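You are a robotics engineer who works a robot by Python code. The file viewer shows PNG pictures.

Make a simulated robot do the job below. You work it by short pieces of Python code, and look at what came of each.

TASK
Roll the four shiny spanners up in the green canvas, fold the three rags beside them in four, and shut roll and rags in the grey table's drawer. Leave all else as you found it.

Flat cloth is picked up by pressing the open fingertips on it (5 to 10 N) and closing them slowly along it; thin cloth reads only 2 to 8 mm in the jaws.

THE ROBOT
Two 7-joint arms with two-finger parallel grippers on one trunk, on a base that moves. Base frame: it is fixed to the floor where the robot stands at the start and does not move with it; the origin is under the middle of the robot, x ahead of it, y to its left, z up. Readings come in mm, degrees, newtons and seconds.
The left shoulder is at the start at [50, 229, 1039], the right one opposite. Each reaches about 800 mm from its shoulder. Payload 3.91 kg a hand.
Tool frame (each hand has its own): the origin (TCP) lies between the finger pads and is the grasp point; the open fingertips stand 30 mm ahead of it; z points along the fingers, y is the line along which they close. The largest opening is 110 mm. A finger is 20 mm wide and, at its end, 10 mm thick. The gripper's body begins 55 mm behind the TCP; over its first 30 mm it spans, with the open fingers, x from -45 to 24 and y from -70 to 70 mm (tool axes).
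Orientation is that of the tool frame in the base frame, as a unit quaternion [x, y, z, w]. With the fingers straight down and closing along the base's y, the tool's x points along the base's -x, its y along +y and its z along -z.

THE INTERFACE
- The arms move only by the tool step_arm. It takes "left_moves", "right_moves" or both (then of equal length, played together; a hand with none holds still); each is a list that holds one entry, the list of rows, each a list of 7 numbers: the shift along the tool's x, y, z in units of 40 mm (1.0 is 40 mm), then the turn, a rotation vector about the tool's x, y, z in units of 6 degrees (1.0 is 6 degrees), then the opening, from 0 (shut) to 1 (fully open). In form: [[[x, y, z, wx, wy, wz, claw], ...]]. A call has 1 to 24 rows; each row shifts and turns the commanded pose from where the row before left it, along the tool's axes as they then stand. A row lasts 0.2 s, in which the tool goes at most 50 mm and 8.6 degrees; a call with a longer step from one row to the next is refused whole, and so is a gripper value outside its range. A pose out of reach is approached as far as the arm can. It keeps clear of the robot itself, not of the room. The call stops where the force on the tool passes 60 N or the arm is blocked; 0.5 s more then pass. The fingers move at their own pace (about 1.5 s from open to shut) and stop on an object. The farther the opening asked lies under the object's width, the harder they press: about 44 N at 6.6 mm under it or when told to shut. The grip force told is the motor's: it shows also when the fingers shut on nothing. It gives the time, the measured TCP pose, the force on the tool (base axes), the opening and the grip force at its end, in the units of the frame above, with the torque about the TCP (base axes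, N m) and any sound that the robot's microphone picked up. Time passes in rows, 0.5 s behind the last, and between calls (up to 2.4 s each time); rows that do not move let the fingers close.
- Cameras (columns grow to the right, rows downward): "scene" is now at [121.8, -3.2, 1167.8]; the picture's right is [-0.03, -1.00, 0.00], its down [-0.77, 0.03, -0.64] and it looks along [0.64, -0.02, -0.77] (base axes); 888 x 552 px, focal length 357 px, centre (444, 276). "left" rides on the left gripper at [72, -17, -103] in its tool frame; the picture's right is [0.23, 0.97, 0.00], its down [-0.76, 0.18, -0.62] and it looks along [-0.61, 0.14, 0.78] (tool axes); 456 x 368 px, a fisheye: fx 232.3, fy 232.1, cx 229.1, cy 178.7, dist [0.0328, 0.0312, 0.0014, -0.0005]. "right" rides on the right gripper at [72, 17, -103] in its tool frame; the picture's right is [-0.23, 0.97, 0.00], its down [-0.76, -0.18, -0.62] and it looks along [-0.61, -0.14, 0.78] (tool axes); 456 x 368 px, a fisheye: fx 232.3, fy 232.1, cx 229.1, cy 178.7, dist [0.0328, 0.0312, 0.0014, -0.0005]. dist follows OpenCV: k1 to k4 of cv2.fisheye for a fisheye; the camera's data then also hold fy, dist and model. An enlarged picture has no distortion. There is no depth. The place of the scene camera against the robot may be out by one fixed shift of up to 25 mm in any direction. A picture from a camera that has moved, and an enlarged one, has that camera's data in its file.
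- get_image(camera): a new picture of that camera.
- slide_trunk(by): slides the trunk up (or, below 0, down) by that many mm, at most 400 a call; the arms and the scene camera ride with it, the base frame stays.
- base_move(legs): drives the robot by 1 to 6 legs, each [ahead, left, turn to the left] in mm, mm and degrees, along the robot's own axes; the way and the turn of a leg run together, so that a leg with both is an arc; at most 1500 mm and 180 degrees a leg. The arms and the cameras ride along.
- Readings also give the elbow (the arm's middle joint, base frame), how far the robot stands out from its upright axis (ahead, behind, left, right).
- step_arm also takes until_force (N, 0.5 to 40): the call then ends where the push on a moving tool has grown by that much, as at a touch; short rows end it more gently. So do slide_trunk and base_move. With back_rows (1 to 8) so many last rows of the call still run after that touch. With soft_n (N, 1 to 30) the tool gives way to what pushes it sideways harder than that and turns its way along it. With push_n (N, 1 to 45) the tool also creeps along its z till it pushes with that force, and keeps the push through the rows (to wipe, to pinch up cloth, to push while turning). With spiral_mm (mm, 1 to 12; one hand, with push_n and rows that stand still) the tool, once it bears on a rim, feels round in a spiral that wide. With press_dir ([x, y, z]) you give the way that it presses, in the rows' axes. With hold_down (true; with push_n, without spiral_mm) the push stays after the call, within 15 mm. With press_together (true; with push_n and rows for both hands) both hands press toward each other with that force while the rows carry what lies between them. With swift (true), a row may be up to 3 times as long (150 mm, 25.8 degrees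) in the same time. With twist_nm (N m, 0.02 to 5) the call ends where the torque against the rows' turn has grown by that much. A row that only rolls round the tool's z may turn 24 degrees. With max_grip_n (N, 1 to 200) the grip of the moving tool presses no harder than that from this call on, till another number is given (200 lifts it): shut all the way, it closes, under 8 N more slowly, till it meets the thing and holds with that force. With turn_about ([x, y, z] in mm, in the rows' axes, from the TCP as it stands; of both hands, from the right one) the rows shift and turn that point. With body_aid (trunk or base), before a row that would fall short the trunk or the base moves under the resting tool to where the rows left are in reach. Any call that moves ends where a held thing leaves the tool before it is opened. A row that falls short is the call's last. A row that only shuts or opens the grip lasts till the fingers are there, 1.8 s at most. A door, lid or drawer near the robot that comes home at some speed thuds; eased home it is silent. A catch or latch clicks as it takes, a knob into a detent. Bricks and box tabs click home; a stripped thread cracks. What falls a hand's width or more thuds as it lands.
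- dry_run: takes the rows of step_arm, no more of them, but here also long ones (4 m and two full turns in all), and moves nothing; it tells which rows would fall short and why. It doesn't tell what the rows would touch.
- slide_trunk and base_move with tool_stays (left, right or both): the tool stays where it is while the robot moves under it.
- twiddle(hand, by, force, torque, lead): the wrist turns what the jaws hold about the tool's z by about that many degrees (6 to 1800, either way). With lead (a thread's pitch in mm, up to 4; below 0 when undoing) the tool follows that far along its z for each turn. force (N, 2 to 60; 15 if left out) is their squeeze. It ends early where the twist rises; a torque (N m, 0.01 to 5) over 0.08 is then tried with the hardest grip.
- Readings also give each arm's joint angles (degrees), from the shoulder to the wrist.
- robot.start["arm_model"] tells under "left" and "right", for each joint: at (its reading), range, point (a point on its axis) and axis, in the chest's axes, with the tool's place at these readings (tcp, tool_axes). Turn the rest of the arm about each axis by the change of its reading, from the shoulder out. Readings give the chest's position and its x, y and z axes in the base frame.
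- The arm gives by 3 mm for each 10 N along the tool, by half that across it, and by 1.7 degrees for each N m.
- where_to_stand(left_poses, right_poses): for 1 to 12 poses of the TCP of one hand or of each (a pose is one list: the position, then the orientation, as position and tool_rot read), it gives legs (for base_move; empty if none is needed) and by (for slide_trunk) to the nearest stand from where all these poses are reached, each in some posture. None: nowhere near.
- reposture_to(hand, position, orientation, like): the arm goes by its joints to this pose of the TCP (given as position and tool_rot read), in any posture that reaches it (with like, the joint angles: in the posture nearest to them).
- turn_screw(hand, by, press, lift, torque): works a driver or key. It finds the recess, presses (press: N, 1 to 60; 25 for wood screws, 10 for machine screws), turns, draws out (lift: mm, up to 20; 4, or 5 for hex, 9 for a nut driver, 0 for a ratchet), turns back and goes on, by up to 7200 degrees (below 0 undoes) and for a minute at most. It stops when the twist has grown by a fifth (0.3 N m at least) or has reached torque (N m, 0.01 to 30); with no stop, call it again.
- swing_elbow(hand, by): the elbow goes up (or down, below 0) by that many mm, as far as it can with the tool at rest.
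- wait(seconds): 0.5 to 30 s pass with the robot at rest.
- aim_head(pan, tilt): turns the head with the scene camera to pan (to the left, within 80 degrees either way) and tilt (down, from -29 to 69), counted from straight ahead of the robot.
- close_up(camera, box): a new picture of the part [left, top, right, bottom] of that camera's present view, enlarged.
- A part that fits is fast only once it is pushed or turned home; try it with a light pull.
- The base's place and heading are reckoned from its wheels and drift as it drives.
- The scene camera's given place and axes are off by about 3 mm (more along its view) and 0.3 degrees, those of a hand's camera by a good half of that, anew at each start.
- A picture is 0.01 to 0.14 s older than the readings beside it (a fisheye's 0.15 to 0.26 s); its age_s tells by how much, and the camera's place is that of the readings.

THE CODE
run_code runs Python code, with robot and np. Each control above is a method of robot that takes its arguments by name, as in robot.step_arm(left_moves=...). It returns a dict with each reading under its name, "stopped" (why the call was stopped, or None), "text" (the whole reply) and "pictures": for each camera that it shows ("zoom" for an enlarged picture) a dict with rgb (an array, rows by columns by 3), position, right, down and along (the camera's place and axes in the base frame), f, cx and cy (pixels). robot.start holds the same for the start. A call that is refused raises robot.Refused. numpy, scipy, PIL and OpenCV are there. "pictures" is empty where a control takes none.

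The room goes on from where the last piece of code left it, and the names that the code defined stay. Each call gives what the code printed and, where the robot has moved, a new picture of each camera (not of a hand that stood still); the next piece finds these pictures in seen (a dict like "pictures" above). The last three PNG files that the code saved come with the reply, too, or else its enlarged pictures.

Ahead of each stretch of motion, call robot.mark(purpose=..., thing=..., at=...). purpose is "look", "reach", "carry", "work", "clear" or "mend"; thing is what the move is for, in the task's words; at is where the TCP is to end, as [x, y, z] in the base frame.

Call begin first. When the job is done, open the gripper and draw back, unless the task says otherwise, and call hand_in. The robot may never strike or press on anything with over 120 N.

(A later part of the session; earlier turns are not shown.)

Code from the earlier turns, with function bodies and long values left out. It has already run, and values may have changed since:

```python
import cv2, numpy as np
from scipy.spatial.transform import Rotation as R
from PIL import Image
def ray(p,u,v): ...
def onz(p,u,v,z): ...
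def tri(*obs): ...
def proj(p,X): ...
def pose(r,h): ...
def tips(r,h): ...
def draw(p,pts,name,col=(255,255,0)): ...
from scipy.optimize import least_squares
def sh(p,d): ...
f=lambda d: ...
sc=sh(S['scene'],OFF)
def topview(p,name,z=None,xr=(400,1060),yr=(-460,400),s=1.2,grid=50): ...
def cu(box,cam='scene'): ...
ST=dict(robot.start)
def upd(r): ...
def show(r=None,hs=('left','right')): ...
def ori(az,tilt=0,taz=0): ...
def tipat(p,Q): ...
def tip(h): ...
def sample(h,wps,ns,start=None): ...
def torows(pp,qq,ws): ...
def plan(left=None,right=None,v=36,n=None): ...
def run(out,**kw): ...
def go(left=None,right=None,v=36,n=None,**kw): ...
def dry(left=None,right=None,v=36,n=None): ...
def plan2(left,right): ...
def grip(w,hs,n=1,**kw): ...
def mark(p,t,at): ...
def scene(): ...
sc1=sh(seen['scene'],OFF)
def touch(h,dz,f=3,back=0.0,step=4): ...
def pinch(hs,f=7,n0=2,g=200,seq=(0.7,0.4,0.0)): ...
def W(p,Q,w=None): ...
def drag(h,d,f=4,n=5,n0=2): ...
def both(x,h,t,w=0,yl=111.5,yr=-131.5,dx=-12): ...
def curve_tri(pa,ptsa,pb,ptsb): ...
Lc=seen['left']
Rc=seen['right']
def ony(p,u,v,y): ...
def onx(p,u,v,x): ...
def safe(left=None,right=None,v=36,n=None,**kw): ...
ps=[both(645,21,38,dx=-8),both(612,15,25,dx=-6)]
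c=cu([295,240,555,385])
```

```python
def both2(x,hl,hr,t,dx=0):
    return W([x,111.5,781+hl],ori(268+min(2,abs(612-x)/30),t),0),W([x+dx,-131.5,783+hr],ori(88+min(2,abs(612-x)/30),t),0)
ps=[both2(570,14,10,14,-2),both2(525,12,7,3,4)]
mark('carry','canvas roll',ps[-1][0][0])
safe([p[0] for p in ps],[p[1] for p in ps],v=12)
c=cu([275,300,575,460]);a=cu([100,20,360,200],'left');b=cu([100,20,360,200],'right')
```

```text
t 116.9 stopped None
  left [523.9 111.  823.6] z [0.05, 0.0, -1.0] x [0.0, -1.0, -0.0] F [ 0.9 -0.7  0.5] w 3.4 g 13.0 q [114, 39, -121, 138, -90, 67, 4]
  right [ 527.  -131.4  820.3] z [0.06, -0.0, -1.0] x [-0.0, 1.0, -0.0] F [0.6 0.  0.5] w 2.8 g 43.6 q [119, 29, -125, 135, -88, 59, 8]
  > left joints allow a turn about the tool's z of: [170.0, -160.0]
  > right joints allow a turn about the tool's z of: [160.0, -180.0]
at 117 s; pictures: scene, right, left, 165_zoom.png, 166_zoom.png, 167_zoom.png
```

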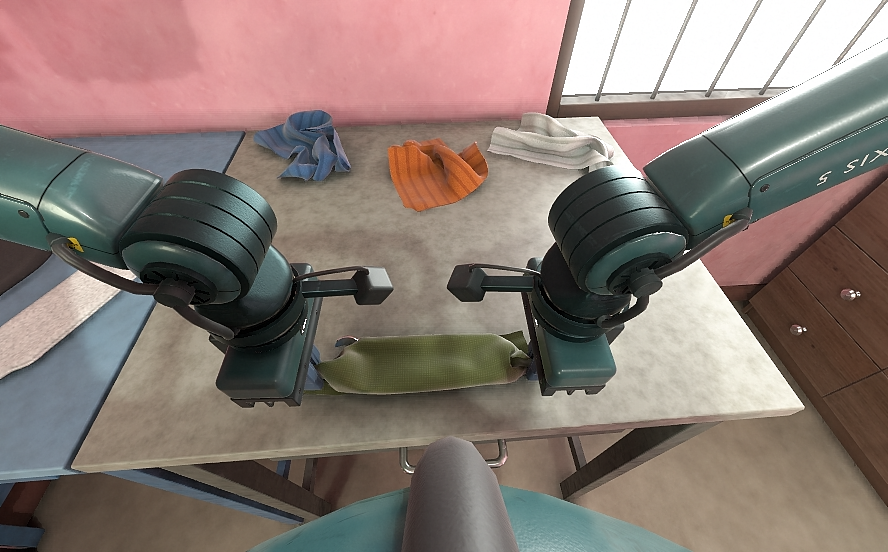

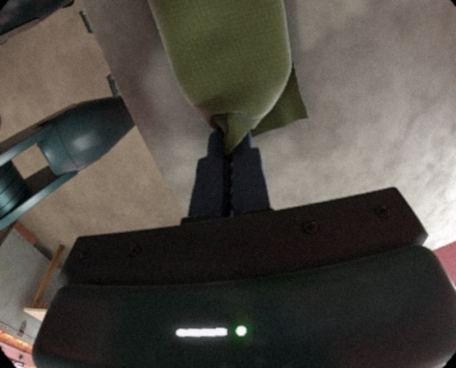

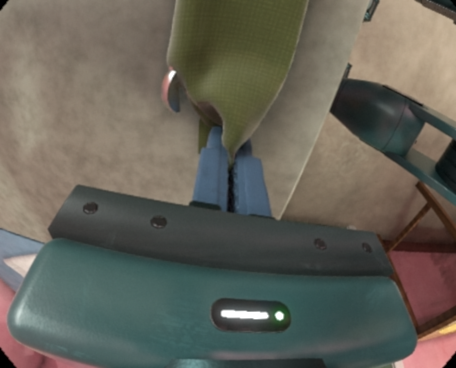

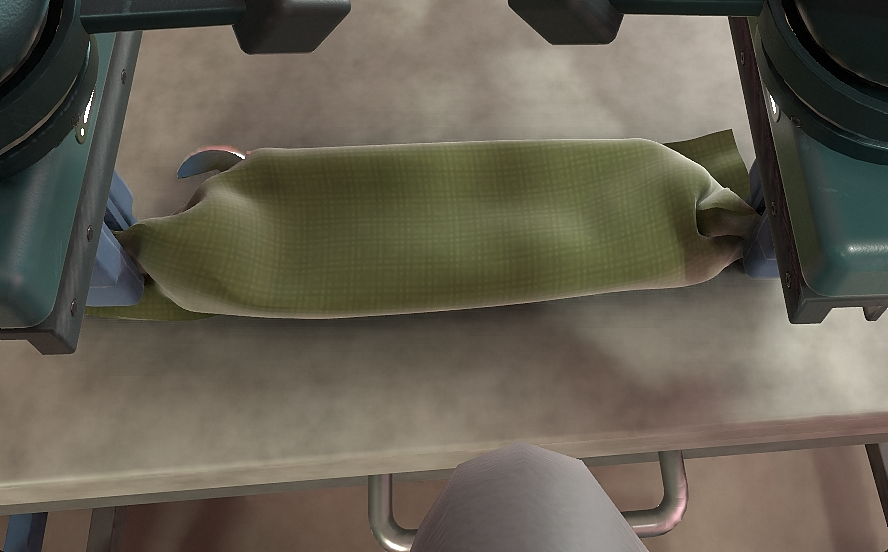

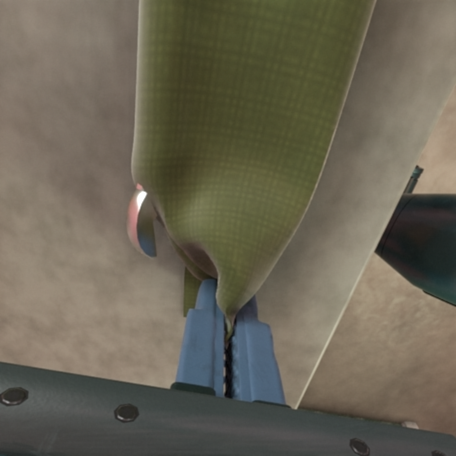

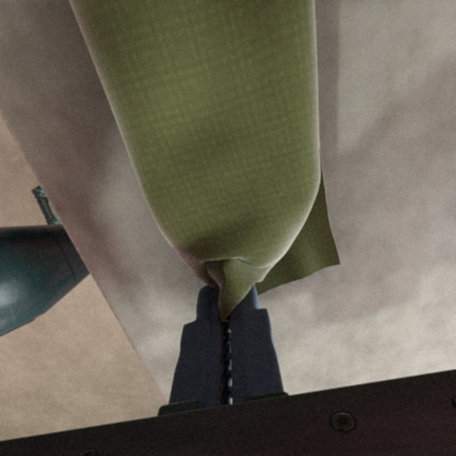

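```python
mark('clear','canvas roll',[545,175,880])
wl=[([524,112,824],ori(270),34),([526,135,850],ori(270),34),([545,175,880],ori(270),34)]
wr=[([527,-132,821],ori(90),34),([529,-155,848],ori(90),34),([545,-195,880],ori(90),34)]
safe(wl,wr,n=[4,2,2])
c=cu([275,300,575,460]);a=cu([100,0,360,160],'left');b=cu([100,0,360,160],'right')
```

```text
t 119.2 stopped None
  left [544.2 175.5 878.4] z [0.0, -0.01, -1.0] x [0.0, -1.0, 0.01] F [-0.5 -0.6  0. ] w 34.4 g 0.0 q [124, 55, -120, 135, -78, 76, -17]
  right [ 545.  -195.9  879.8] z [-0.01, -0.0, -1.0] x [-0.0, 1.0, 0.0] F [ 0.1 -0.1  0. ] w 33.8 g 0.0 q [129, 46, -125, 134, -73, 69, -14]
  > left joints allow a turn about the tool's z of: [150.0, -190.0]
  > right joints allow a turn about the tool's z of: [190.0, -160.0]
at 119 s; pictures: scene, right, left, 171_zoom.png, 172_zoom.png, 173_zoom.png
```

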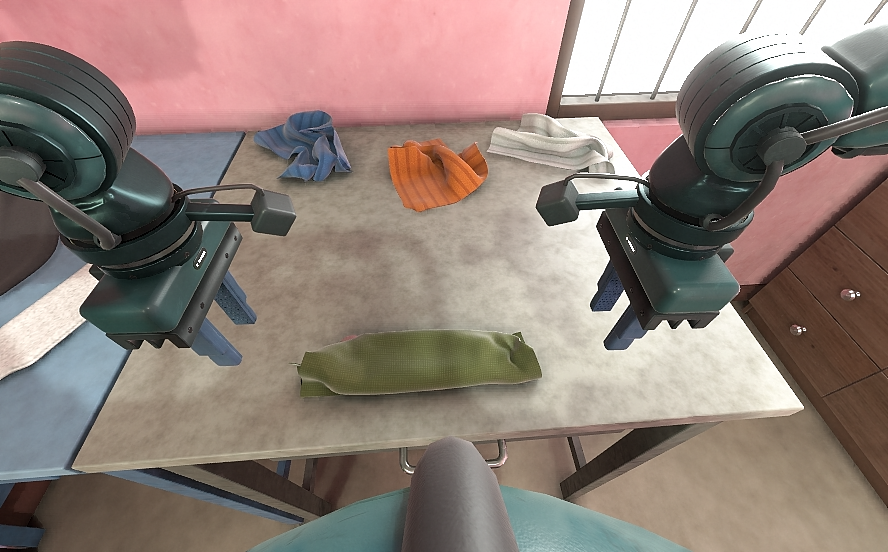

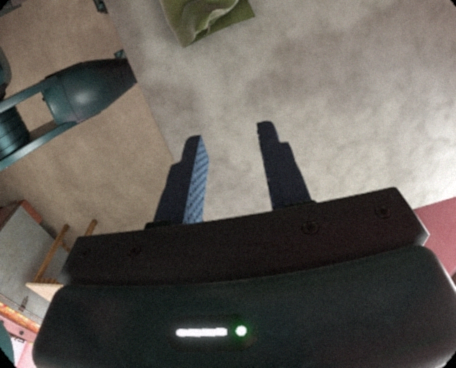

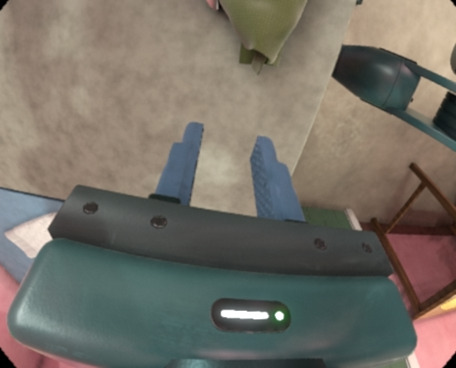

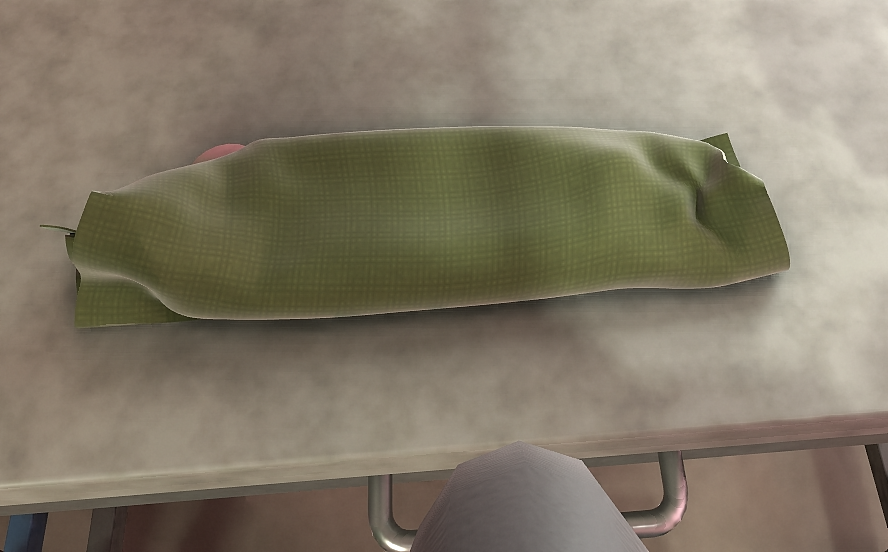

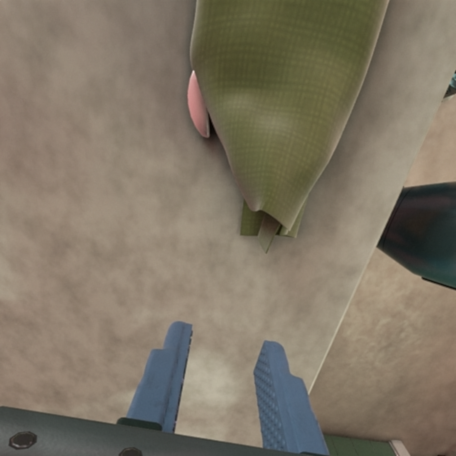

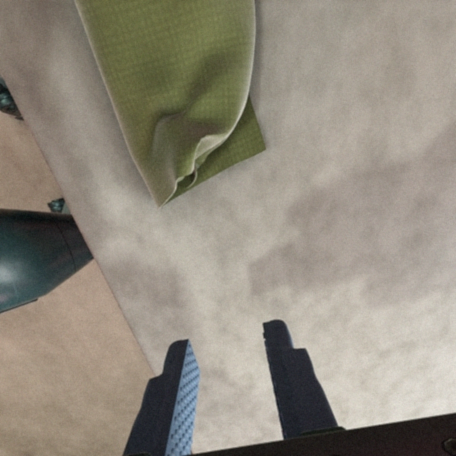

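```python
print('top corner',tri((c,92,191),(a,258,209)))
print('near top',tri((c,78,268),(a,291,229)))
print('jaw tip',tri((c,196,160),(a,208,138)),'jaw root',tri((c,245,145),(a,193,70)))
print('tail corner near',tri((c,76,326),(a,297,237)),' far',tri((c,66,236),(a,240,234)))
topview([a],'a.png',z=795,xr=(470,600),yr=(20,170),s=6,grid=10)
z=cu([285,320,375,410]);Image.fromarray(z['rgb']).save('b.png')
```

```text
top corner (array([542. , 118.6, 817.8]), [0.0, 0.0])
near top (array([520.5, 124.5, 800.6]), [0.3, 0.3])
jaw tip (array([572.7,  96.2, 781.6]), [2.5, 2.5]) jaw root (array([583. ,  76.2, 777.1]), [0.0, 0.0])
tail corner near (array([509.5, 130.8, 774.5]), [0.3, 0.3])  far (array([543.7, 138.2, 780.3]), [1.8, 1.8])
at 119 s; pictures: a.png, b.png
```

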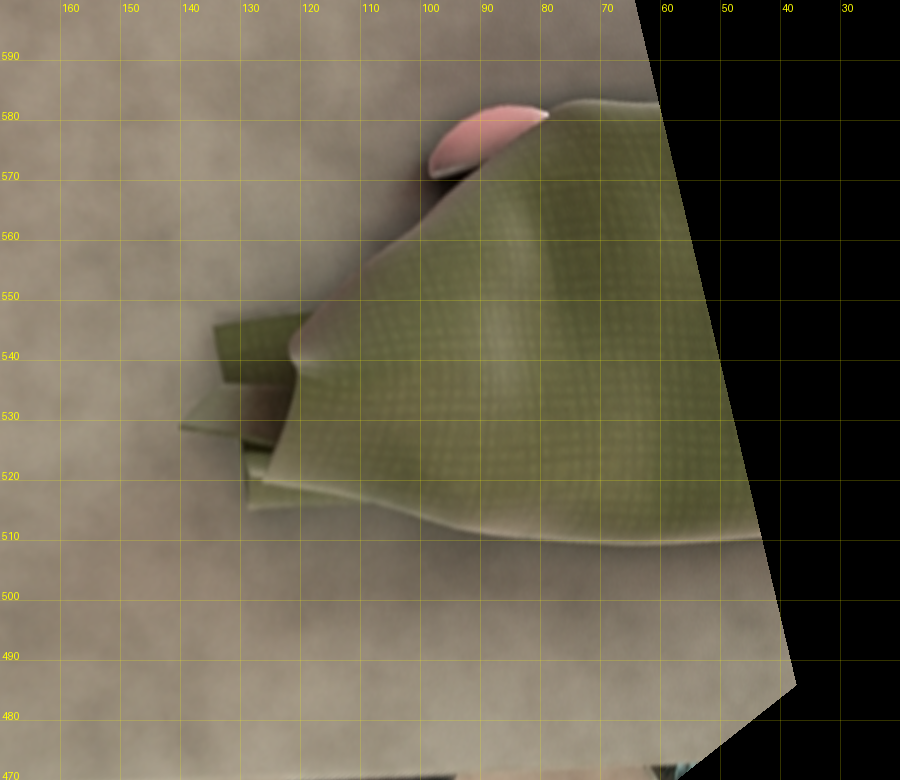

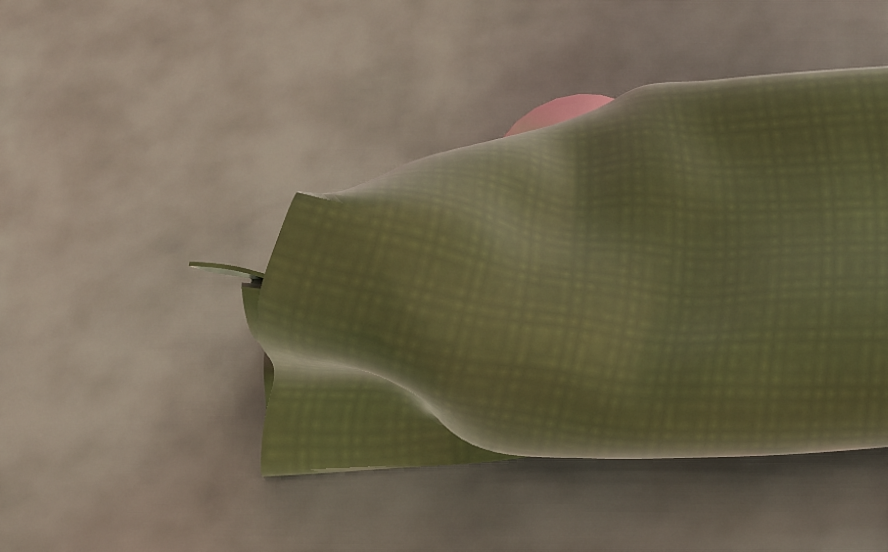

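```python
mark('mend','canvas roll, left end',[575,113,815])
Q=ori(270)
safe(left=[W([520,120,830],Q,0),W([522,113,810],Q,0),W([545,113,799],Q,0),W([566,113,789],Q,0)],v=[20,12,9,9])
drag('left',[10,0,0],f=3,n=3,n0=2)
mark('clear','canvas roll',[590,150,870])
safe(left=[W([580,120,810],Q,0),W([590,150,840],Q,30)],v=20)
c=cu([275,300,575,460]);a=cu([100,0,360,160],'left')
```

```text
t 122.0 stopped None
  left [566.1 113.3 818.7] z [-0.0, 0.0, -1.0] x [0.0, -1.0, -0.0] F [-0.7 -0.5  0.1] w 0.0 g 29.9 q [112, 38, -121, 127, -85, 67, -7]
  > left joints allow a turn about the tool's z of: [160.0, -180.0]
t 123.4 stopped None
  left [575.6 112.9 814. ] z [-0.0, 0.0, -1.0] x [0.0, -1.0, -0.0] F [-0.3 -0.2 -0.3] w 0.0 g 29.4 q [112, 38, -121, 125, -86, 67, -8]
  > left joints allow a turn about the tool's z of: [160.0, -190.0]
t 125.1 stopped None
  left [590.3 149.8 869.9] z [0.0, 0.0, -1.0] x [-0.01, -1.0, -0.0] F [-0.3 -0.7 -0.2] w 30.1 g 0.1 q [118, 47, -117, 124, -78, 75, -19]
  > left joints allow a turn about the tool's z of: [150.0, -200.0]
at 125 s; pictures: scene, left, 181_zoom.png, 182_zoom.png
```

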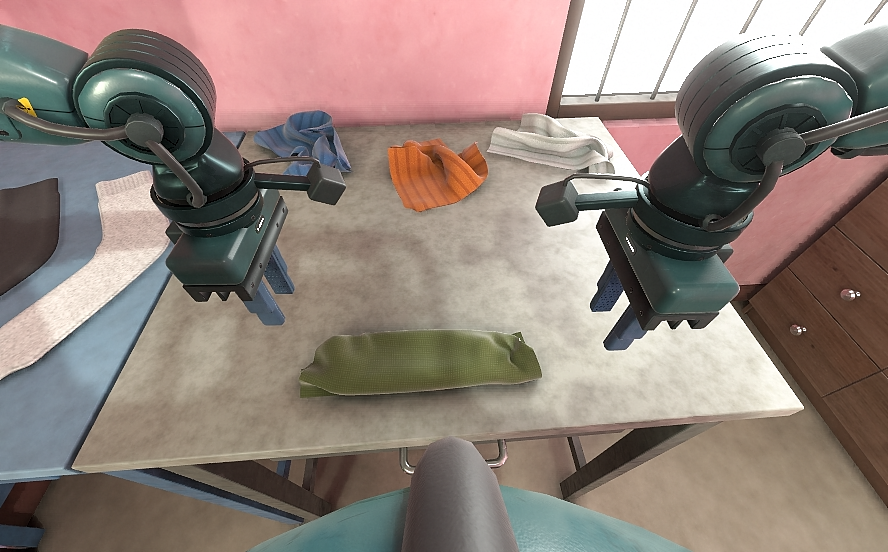

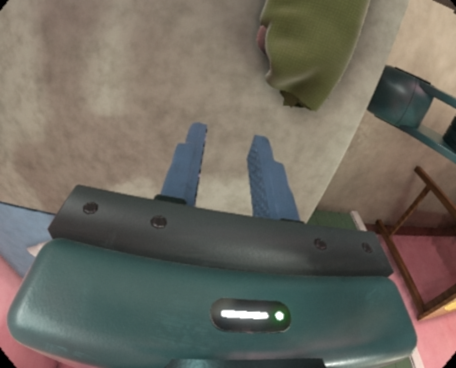

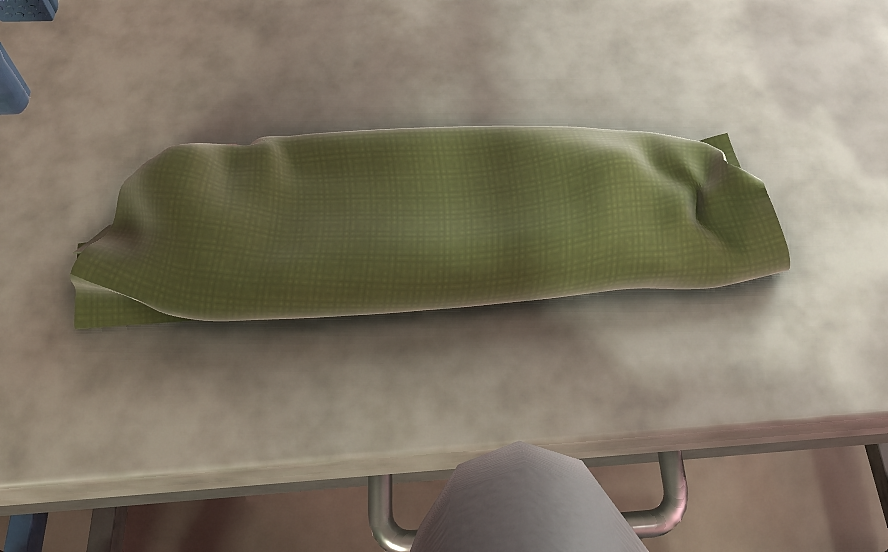

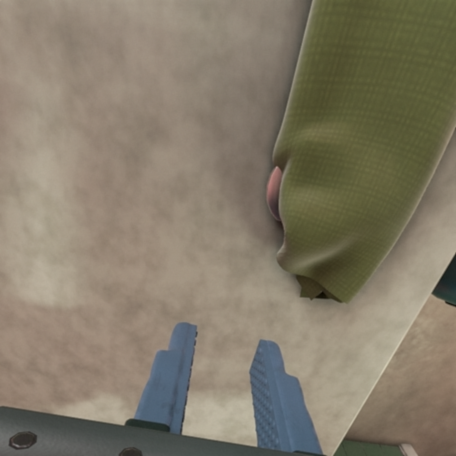

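```python
o1=cu([378,130,498,220]);w1=cu([478,100,628,190]);b1=cu([245,100,365,190])
```

```text
at 125 s; pictures: 184_zoom.png, 185_zoom.png, 186_zoom.png
```

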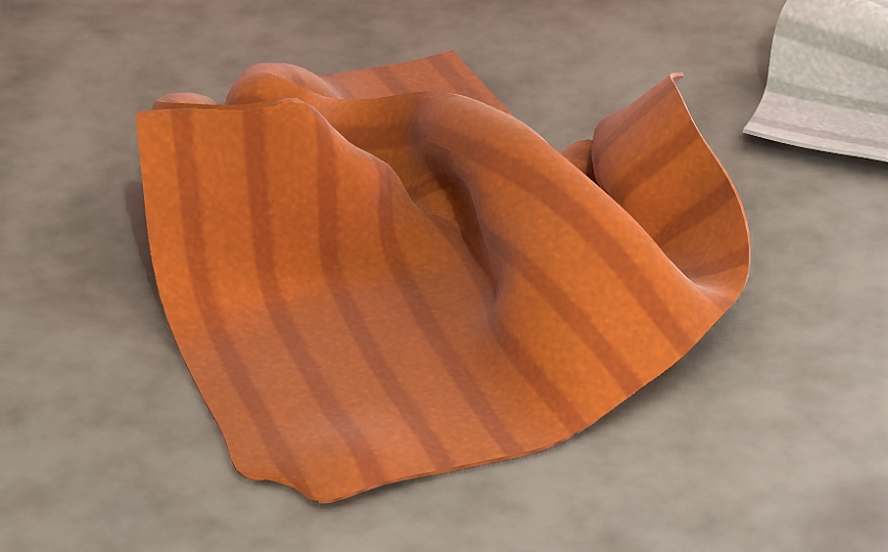

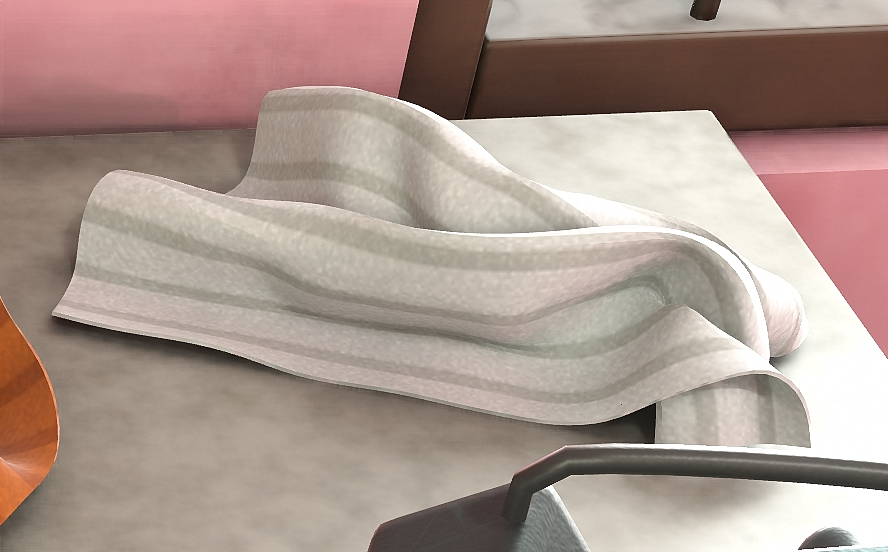

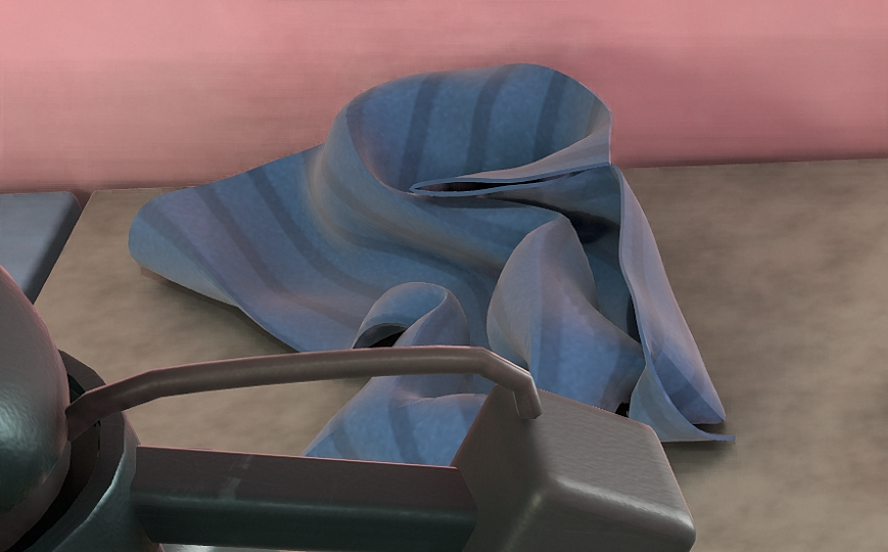

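```python
print(o1['f'],o1['cx'],o1['cy'])
pairs=[((351,253),(299,411.5)),((535,243),(553,395.5)),((504,137),(508.5,211)),((369,141),(338.5,218)),((714,250),(802,408)),((194,283),(74,467)),((580,73),(599,117))]
def cam0(v):
    q=dict(sc);Rz=R.from_euler('z',v[2],degrees=True)
    for k in('right','down','along'):q[k]=Rz.apply(sc[k])
    q['position']=sc['position']+[v[0],v[1],0];return q
f=lambda v:np.concatenate([proj(cam0(v),onz(sc1,*b,781))[0]-a for a,b in pairs])
s=least_squares(f,np.zeros(3));print(s.x,f(s.x));sc0=cam0(s.x)
def unz(box,u,v):
    k=min(888/(box[2]-box[0]),552/(box[3]-box[1]));return ((box[0]+box[2])/2+(u-444)/k,(box[1]+box[3])/2+(v-276)/k)
bo=[395,55,505,145];bw=[475,50,605,140];bb=[285,50,395,140]
print('orange B',tri((sc0,*unz(bo,607,194)),(o1,680,73)))
print('orange topleft',tri((sc0,*unz(bo,173,213)),(o1,137,112)))
print('orange A',tri((sc0,*unz(bo,262,489)),(o1,243,475)),tri((sc0,*unz(bo,325,503)),(o1,320,502)))
print('orange bend',tri((sc0,*unz(bo,655,368)),(o1,735,303)),tri((sc0,*unz(bo,667,320)),(o1,750,245)))
print('white L',tri((sc0,*unz(bw,110,290)),(w1,52,314)))
print('blue R',tri((sc0,*unz(bb,664,376)),(b1,735,438)))
print('far table',onz(sc1,599,117,781),onz(b1,92,190,781))
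```

```text
2187.1 480.8 895.5
[-3.6  2.4 -0.2] [ 0.1  0.4 -0.6  1.4 -0.9  0.5 -1.3  1.3 -0.7  0.3  2.6 -0.9 -0.2  1. ]
orange B (array([943.9, -99.2, 824.2]), [0.7, 0.7])
orange topleft (array([914.7,  54.8, 832.3]), [0.3, 0.3])
orange A (array([814.7,  25.9, 785.6]), [0.4, 0.4]) (array([799.2,   5.1, 788.9]), [0.4, 0.4])
orange bend (array([ 870.8, -110.4,  796.6]), [0.2, 0.2]) (array([ 881. , -114.6,  808.3]), [0.2, 0.2])
white L (array([ 968.6, -124.2,  790. ]), [0.0, 0.0])
blue R (array([919. , 125. , 785.4]), [0.5, 0.5])
far table [1113.7 -388.6  781. ] [1077.8  363.8  781. ]
at 125 s; pictures: none, as the robot has not moved
```

```python
print('right edge',tri((sc0,*unz(bo,543,252)),(o1,595,138)),'near edge mid',tri((sc0,*unz(bo,645,262)),(o1,722,160)))
QB=ori(158,32,0)
wr=[W([720,-170,900],ori(120,12),44),W([912,-97,852],QB,44)]
wl=[W([660,175,870],ori(270),30),W([740,175,850],ori(270),30)]
mark('reach','orange rag, right corner',wr[-1][0])
safe(wl,wr)
a=cu([130,20,330,200],'right')
```

```text
right edge (array([940.3, -75.9, 805.9]), [0.3, 0.3]) near edge mid (array([ 919.1, -110.7,  811.2]), [0.0, 0.0])
t 127.8 stopped None
  left [740.3 175.7 879.5] z [-0.0, -0.0, -1.0] x [0.0, -1.0, 0.0] F [-0.3 -0.9  0. ] w 30.1 g 0.1 q [112, 36, -116, 88, -72, 78, -44]
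  right [896.3 -97.1 877.6] z [0.53, -0.01, -0.85] x [-0.78, 0.38, -0.49] F [-0.6  0.3 -0.3] w 43.7 g 0.0 q [105, 10, -118, 62, -92, 55, -101]
  > left joints allow a turn about the tool's z of: [130.0, -220.0]
  > right joints allow a turn about the tool's z of: [270.0, -70.0]
at 128 s; pictures: scene, right, left, 189_zoom.png
```

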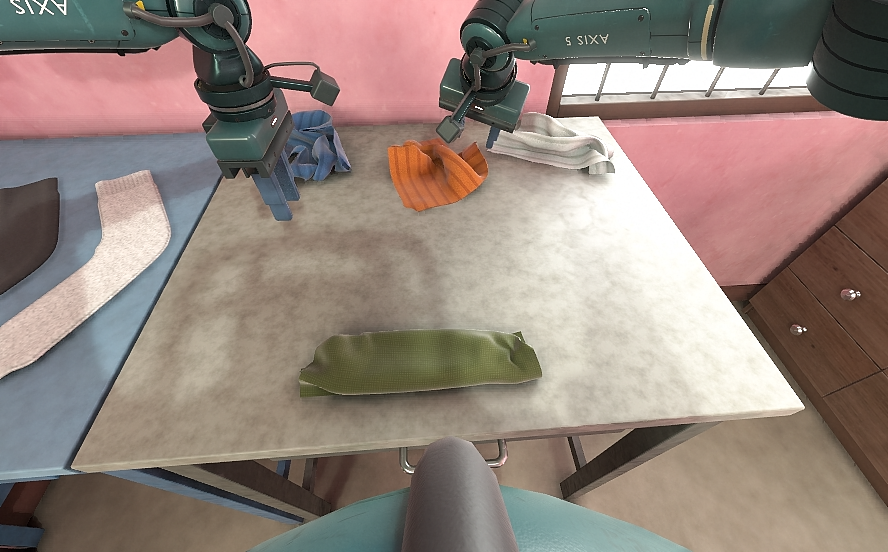

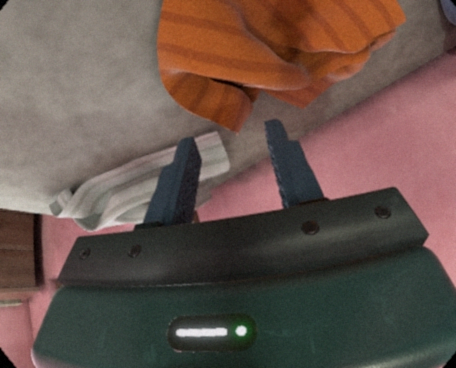

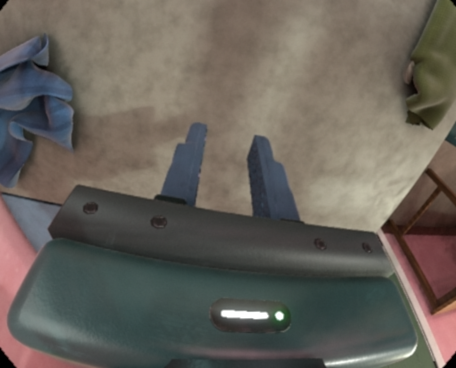

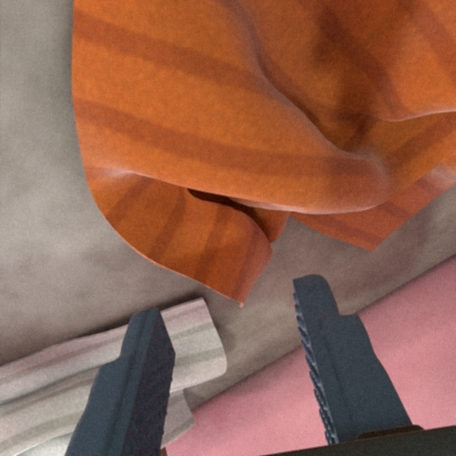

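```python
print(tri((sc0,*unz(bo,607,194)),(o1,680,73),(a,241,305)),tri((o1,680,73),(a,241,305)))
print('right edge',tri((sc0,*unz(bo,543,252)),(o1,595,138),(a,272,250)))
print('bend',tri((o1,742,290),(a,85,165)),tri((o1,745,225),(a,135,245)))
curve_tri(a,[(100,210),(135,248),(170,270),(205,287)],o1,[(680,73),(690,115),(715,150),(738,200),(750,245),(745,285)])
for z in(815,824,832):print(z,onz(a,241,305,z),onz(o1,680,73,z))
```

```text
(array([ 952.6, -101.3,  821.5]), [1.8, 2.0, 3.4]) (array([ 951.6, -101.9,  822.5]), [2.7, 2.7])
right edge (array([970.6, -80.2, 791.5]), [1.3, 3.9, 3.7])
bend (array([ 872.9, -111.7,  798.8]), [0.9, 0.9]) (array([ 907.1, -119.5,  800.3]), [3.4, 3.4])
(100, 210) (array([ 877.9, -113.3,  813.4]), [0.0, 0.0])
(135, 248) (array([ 872.6, -101.5,  842.8]), [0.0, 0.0])
(170, 270) (array([871.4, -92.6, 858.1]), [0.0, 0.0])
(205, 287) (array([894.1, -93.9, 851. ]), [0.0, 0.0])
815 [ 967.2 -107.5  815. ] [ 959.9 -102.   815. ]
824 [ 953.7 -103.3  824. ] [944.2 -99.9 824. ]
832 [941.7 -99.7 832. ] [930.3 -98.1 832. ]
at 128 s; pictures: none, as the robot has not moved
```

```python
QB=ori(192,32,0)
wr=[W([936,-100,835],QB,44),W([952,-99,807],QB,44)]
mark('reach','orange rag, right corner',wr[-1][0])
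safe(right=wr,v=14)
a=cu([150,40,310,180],'right')
```

```text
t 129.8 stopped None
  right [935.7 -99.7 832.6] z [0.53, 0.01, -0.85] x [-0.83, -0.21, -0.52] F [-0.7  0.2 -0.2] w 43.7 g 0.1 q [95, 4, -116, 44, -90, 51, -146]
  > right joints allow a turn about the tool's z of: [320.0, -20.0]
at 130 s; pictures: scene, right, 193_zoom.png
```

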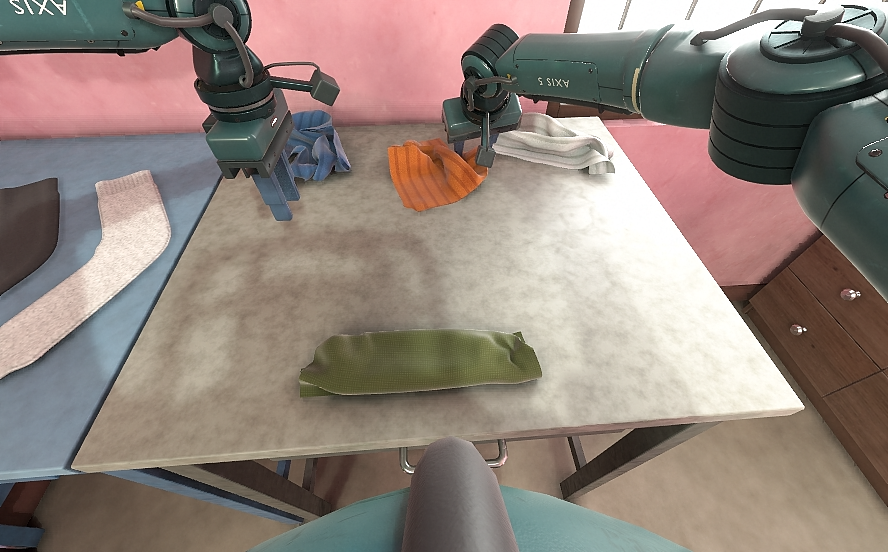

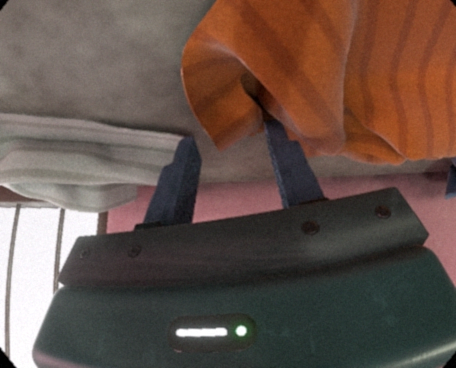

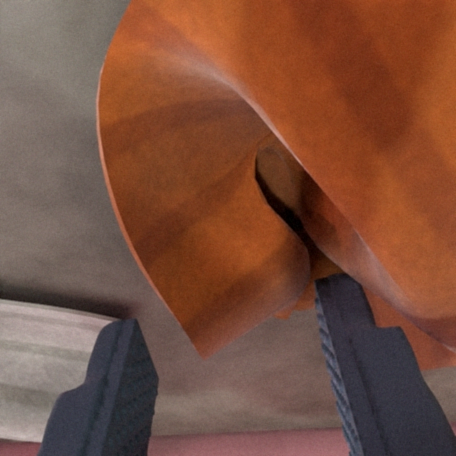

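```python
P,Q=pose(ST,'right')
X,e=tri((sc0,*unz(bo,607,194)),(o1,680,73),(a,204,358));print(X,e,Q.inv().apply(X-P))
o,d=ray(a,204,358);ot=Q.inv().apply(o-P);dt=Q.inv().apply(d)
for x in(-10,0,10):print(ot+dt*(x-ot[0])/dt[0])
o2=cu([420,110,540,200])
```

```text
[ 965.4 -103.4  812.1] [3.5, 0.7, 3.7] [-13.1  -6.7  33.2]
[-10.   -8.6  33.9]
[ 0.  -5.6 17.2]
[10.  -2.5  0.5]
at 130 s; pictures: 195_zoom.png
```

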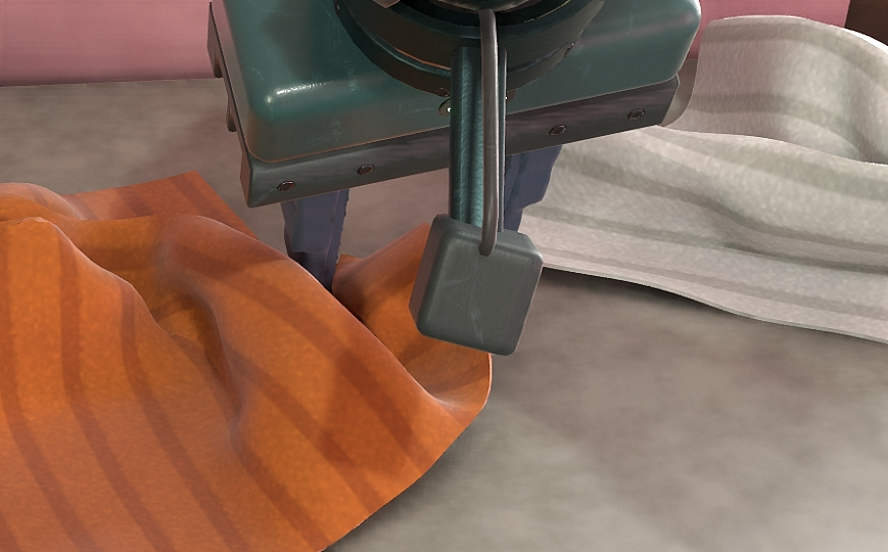

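```python
mark('reach','orange rag, right corner',tipat([958,-102,798],QB))
safe(right=[W([958,-102,798],QB,40)],v=6)
grip(0,['right'])
a=cu([150,40,310,180],'right')
```

```text
t 130.6 stopped None
  right [ 942.  -101.9  823.8] z [0.53, -0.0, -0.85] x [-0.83, -0.21, -0.52] F [-0.7  0.3 -0.3] w 39.7 g 0.1 q [94, 3, -116, 40, -90, 51, -148]
  > right joints allow a turn about the tool's z of: [320.0, -20.0]
t 131.7 stopped None
  right [ 942.  -101.5  824. ] z [0.53, -0.0, -0.85] x [-0.83, -0.21, -0.51] F [-0.6  0.2 -0.3] w 1.9 g 43.1 q [93, 2, -116, 39, -89, 52, -149]
  > right joints allow a turn about the tool's z of: [320.0, -20.0]
at 132 s; pictures: scene, right, 199_zoom.png
```

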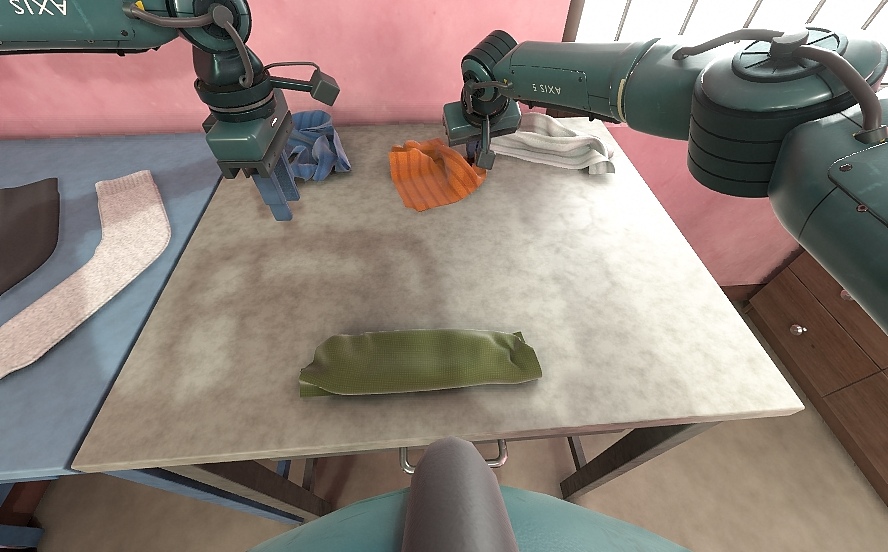

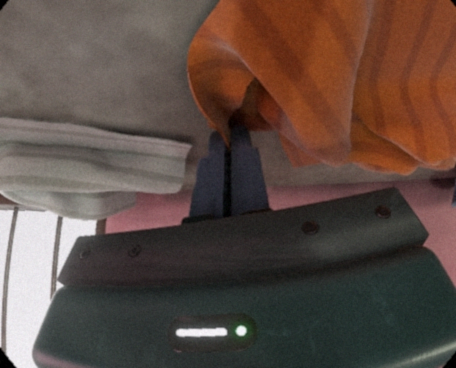

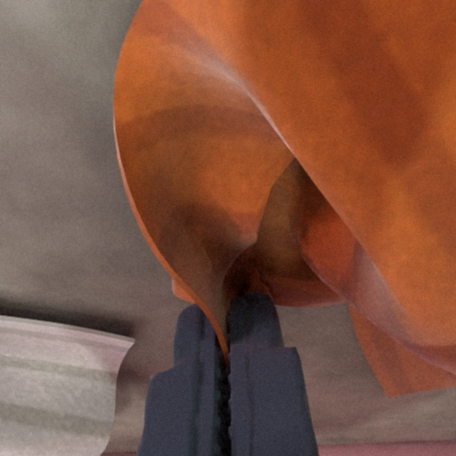

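```python
wr=[W([930,-125,825],ori(175,27),0),W([870,-170,830],ori(135,15),0),W([805,-200,812],ori(92,0),0)]
wl=[W([760,160,850],ori(270),30),W([790,110,845],ori(270),30),W([808,45,825],ori(270),30)]
mark('work','orange rag, near edge',wr[-1][0])
safe(wl,wr,v=22)
a=cu([130,20,330,200],'left');o2=cu([370,120,570,245])
```

```text
t 135.1 stopped None
  left [807.6  45.4 854.8] z [0.0, -0.0, -1.0] x [0.0, -1.0, 0.0] F [-0.2 -0.1  0.3] w 30.1 g 0.0 q [101, 9, -112, 57, -69, 80, -46]
  right [ 805.  -200.2  841.1] z [0.01, 0.0, -1.0] x [-0.03, 1.0, -0.0] F [0.1 0.  0. ] w 1.9 g 44.5 q [105, 24, -119, 67, -68, 75, -55]
  > left joints allow a turn about the tool's z of: [120.0, -230.0]
  > right joints allow a turn about the tool's z of: [230.0, -120.0]
at 135 s; pictures: scene, right, left, 203_zoom.png, 204_zoom.png
```

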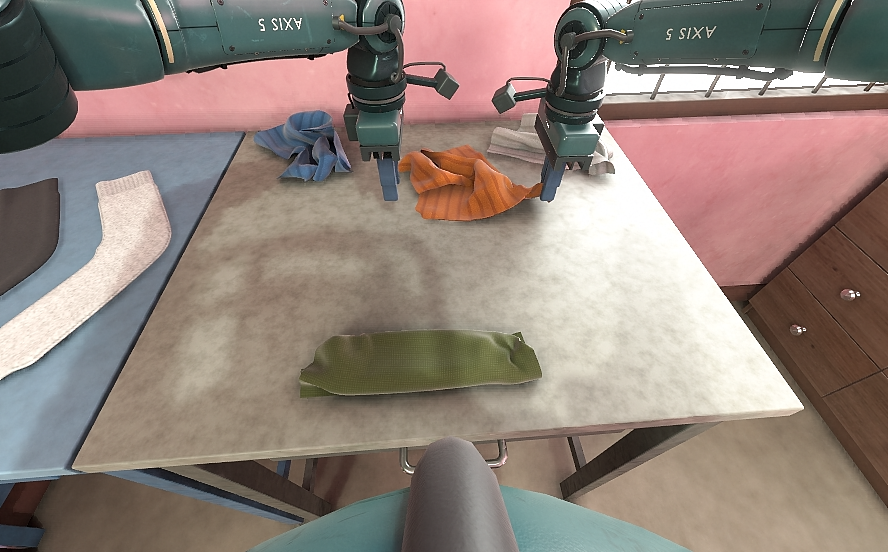

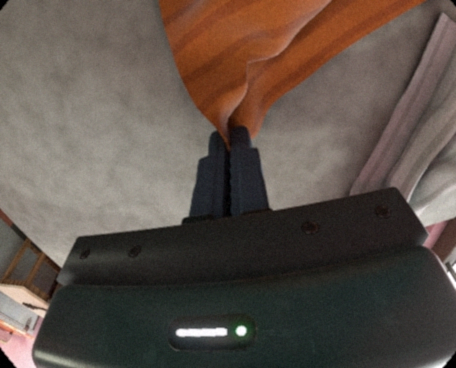

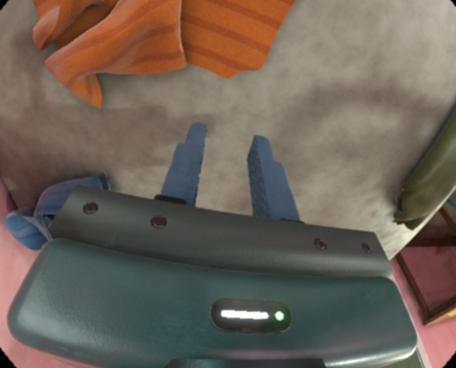

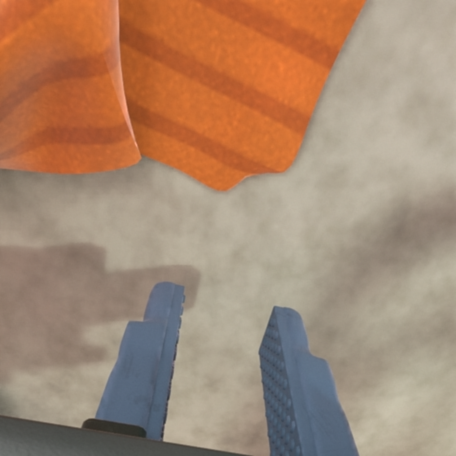

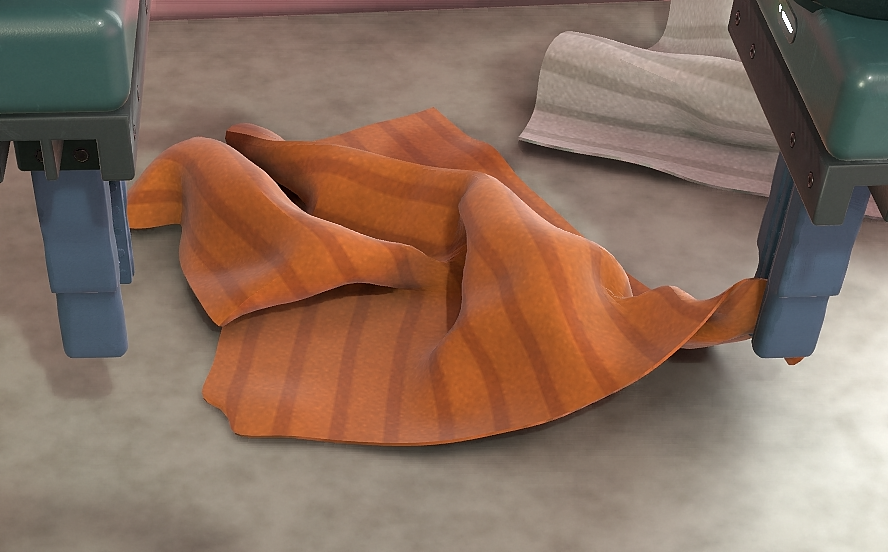

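```python
print(tri((a,290,170),(o2,236,434)),tri((a,222,191),(o2,204,396)))
print([onz(a,*uv,785) for uv in[(290,170),(310,115),(335,58),(366,0)]])
print([onz(o2,*uv,785) for uv in[(236,434),(300,440),(400,446),(500,434)]])
```

```text
(array([792.1,   0.1, 782. ]), [3.1, 3.1]) (array([814.9,  12.5, 781.4]), [3.7, 3.7])
[array([792.9,   2.7, 785. ]), array([791.7, -15.1, 785. ]), array([789.3, -31.5, 785. ]), array([785.6, -46.5, 785. ])]
[array([787.8,  -3.2, 785. ]), array([783.9, -26.1, 785. ]), array([779.5, -61.6, 785. ]), array([784.7, -97.8, 785. ])]
at 135 s; pictures: none, as the robot has not moved
```

```python
wl=[W([803,10,805],ori(270),28),W([803,-5,785],ori(270),28)]
wr=[W([805,-200,812],ori(90,12,90),0),W([805,-200,812],ori(90,22,90),0)]
mark('reach','orange rag, left corner',wl[-1][0])
safe(wl,wr,v=14)
pinch(['left'],f=6,n0=3,seq=(0.6,0.0))
a=cu([150,40,310,180],'left');o2=cu([370,120,570,245])
```

```text
t 136.6 stopped None
  left [802.6  -4.8 814.6] z [0.0, -0.0, -1.0] x [0.0, -1.0, 0.0] F [ 0.1 -0.9  0.1] w 27.0 g 0.0 q [96, 1, -112, 51, -71, 77, -44]
  right [ 805.3 -211.8  840.1] z [0.0, 0.38, -0.93] x [-0.0, 0.93, 0.38] F [-0.4 -0.3  0.3] w 1.9 g 43.8 q [98, 35, -109, 67, -57, 69, -66]
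  > left joints allow a turn about the tool's z of: [130.0, -220.0]
  > right joints allow a turn about the tool's z of: [250.0, -110.0]
t 143.3 stopped None
  left [803.4  -5.6 812.3] z [-0.0, 0.0, -1.0] x [0.0, -1.0, 0.0] F [-0.7  0.   4.6] w 0.0 g 19.1 q [96, 1, -112, 50, -71, 77, -44]
  > left joints allow a turn about the tool's z of: [130.0, -220.0]
at 143 s; pictures: scene, right, left, 209_zoom.png, 210_zoom.png
```

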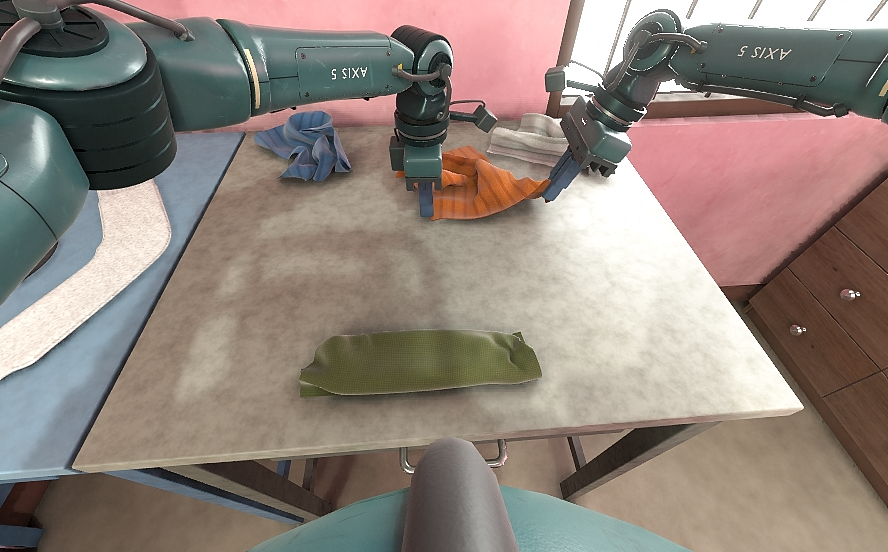

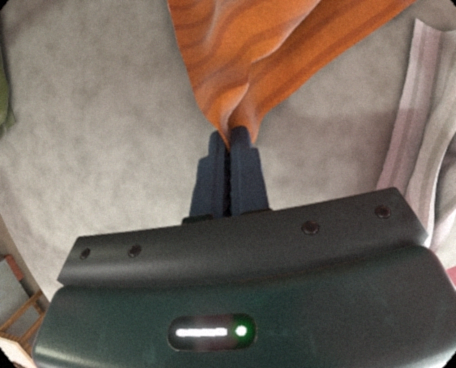

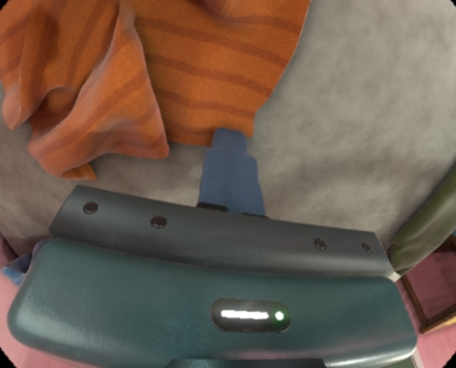

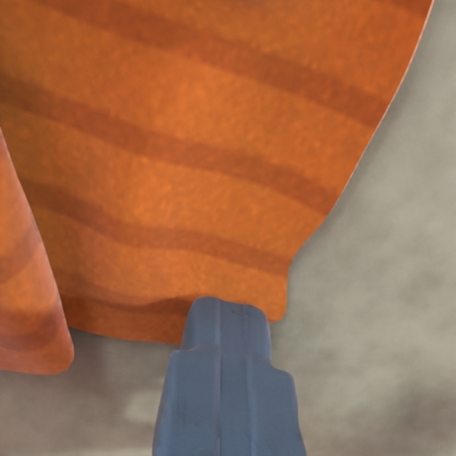

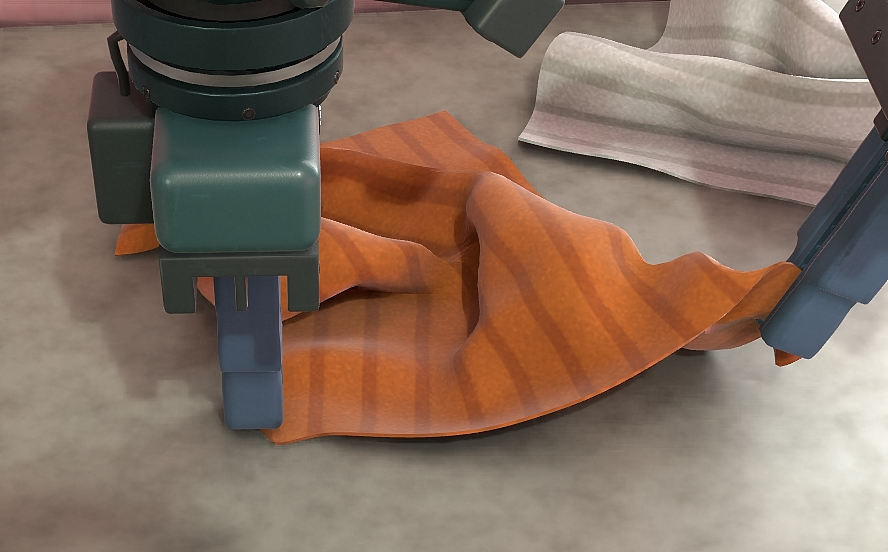

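```python
print([onz(a,*uv,783) for uv in[(286,318),(290,262),(330,210),(380,120),(180,343),(80,332)]])
print([onz(o2,*uv,785) for uv in[(275,442),(330,434),(400,436)]])
```

```text
[array([788.3, -12.8, 783. ]), array([791.8, -27.5, 783. ]), array([786.5, -41.4, 783. ]), array([782.6, -61.2, 783. ]), array([813.6,   0.7, 783. ]), array([839.8,   3.3, 783. ])]
[array([783.1, -17.1, 785. ]), array([786.7, -36.9, 785. ]), array([784.8, -61.9, 785. ])]
at 143 s; pictures: none, as the robot has not moved
```

```python
mark('mend','orange rag, left corner',[813,-16,812])
safe(left=[W([805,-8,794],ori(270),33),W([813,-16,792],ori(270),33),W([813,-16,784],ori(270),33)],n=[2,1,1])
pinch(['left'],f=7,n0=3,seq=(0.6,0.0))
a=cu([150,40,310,180],'left');o2=cu([370,120,570,245])
```

```text
t 144.5 stopped None
  left [812.7 -15.9 812. ] z [-0.0, 0.0, -1.0] x [-0.0, -1.0, 0.0] F [-0.8 -1.2  3.1] w 32.9 g 0.1 q [94, -3, -112, 43, -71, 79, -47]
  > left joints allow a turn about the tool's z of: [120.0, -220.0]
t 150.8 stopped None
  left [813.1 -15.8 811.9] z [0.0, -0.0, -1.0] x [0.0, -1.0, 0.0] F [ 1.  -0.5  7.2] w 2.5 g 18.9 q [94, -3, -112, 43, -71, 78, -47]
  > left joints allow a turn about the tool's z of: [120.0, -220.0]
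at 151 s; pictures: scene, left, 215_zoom.png, 216_zoom.png
```

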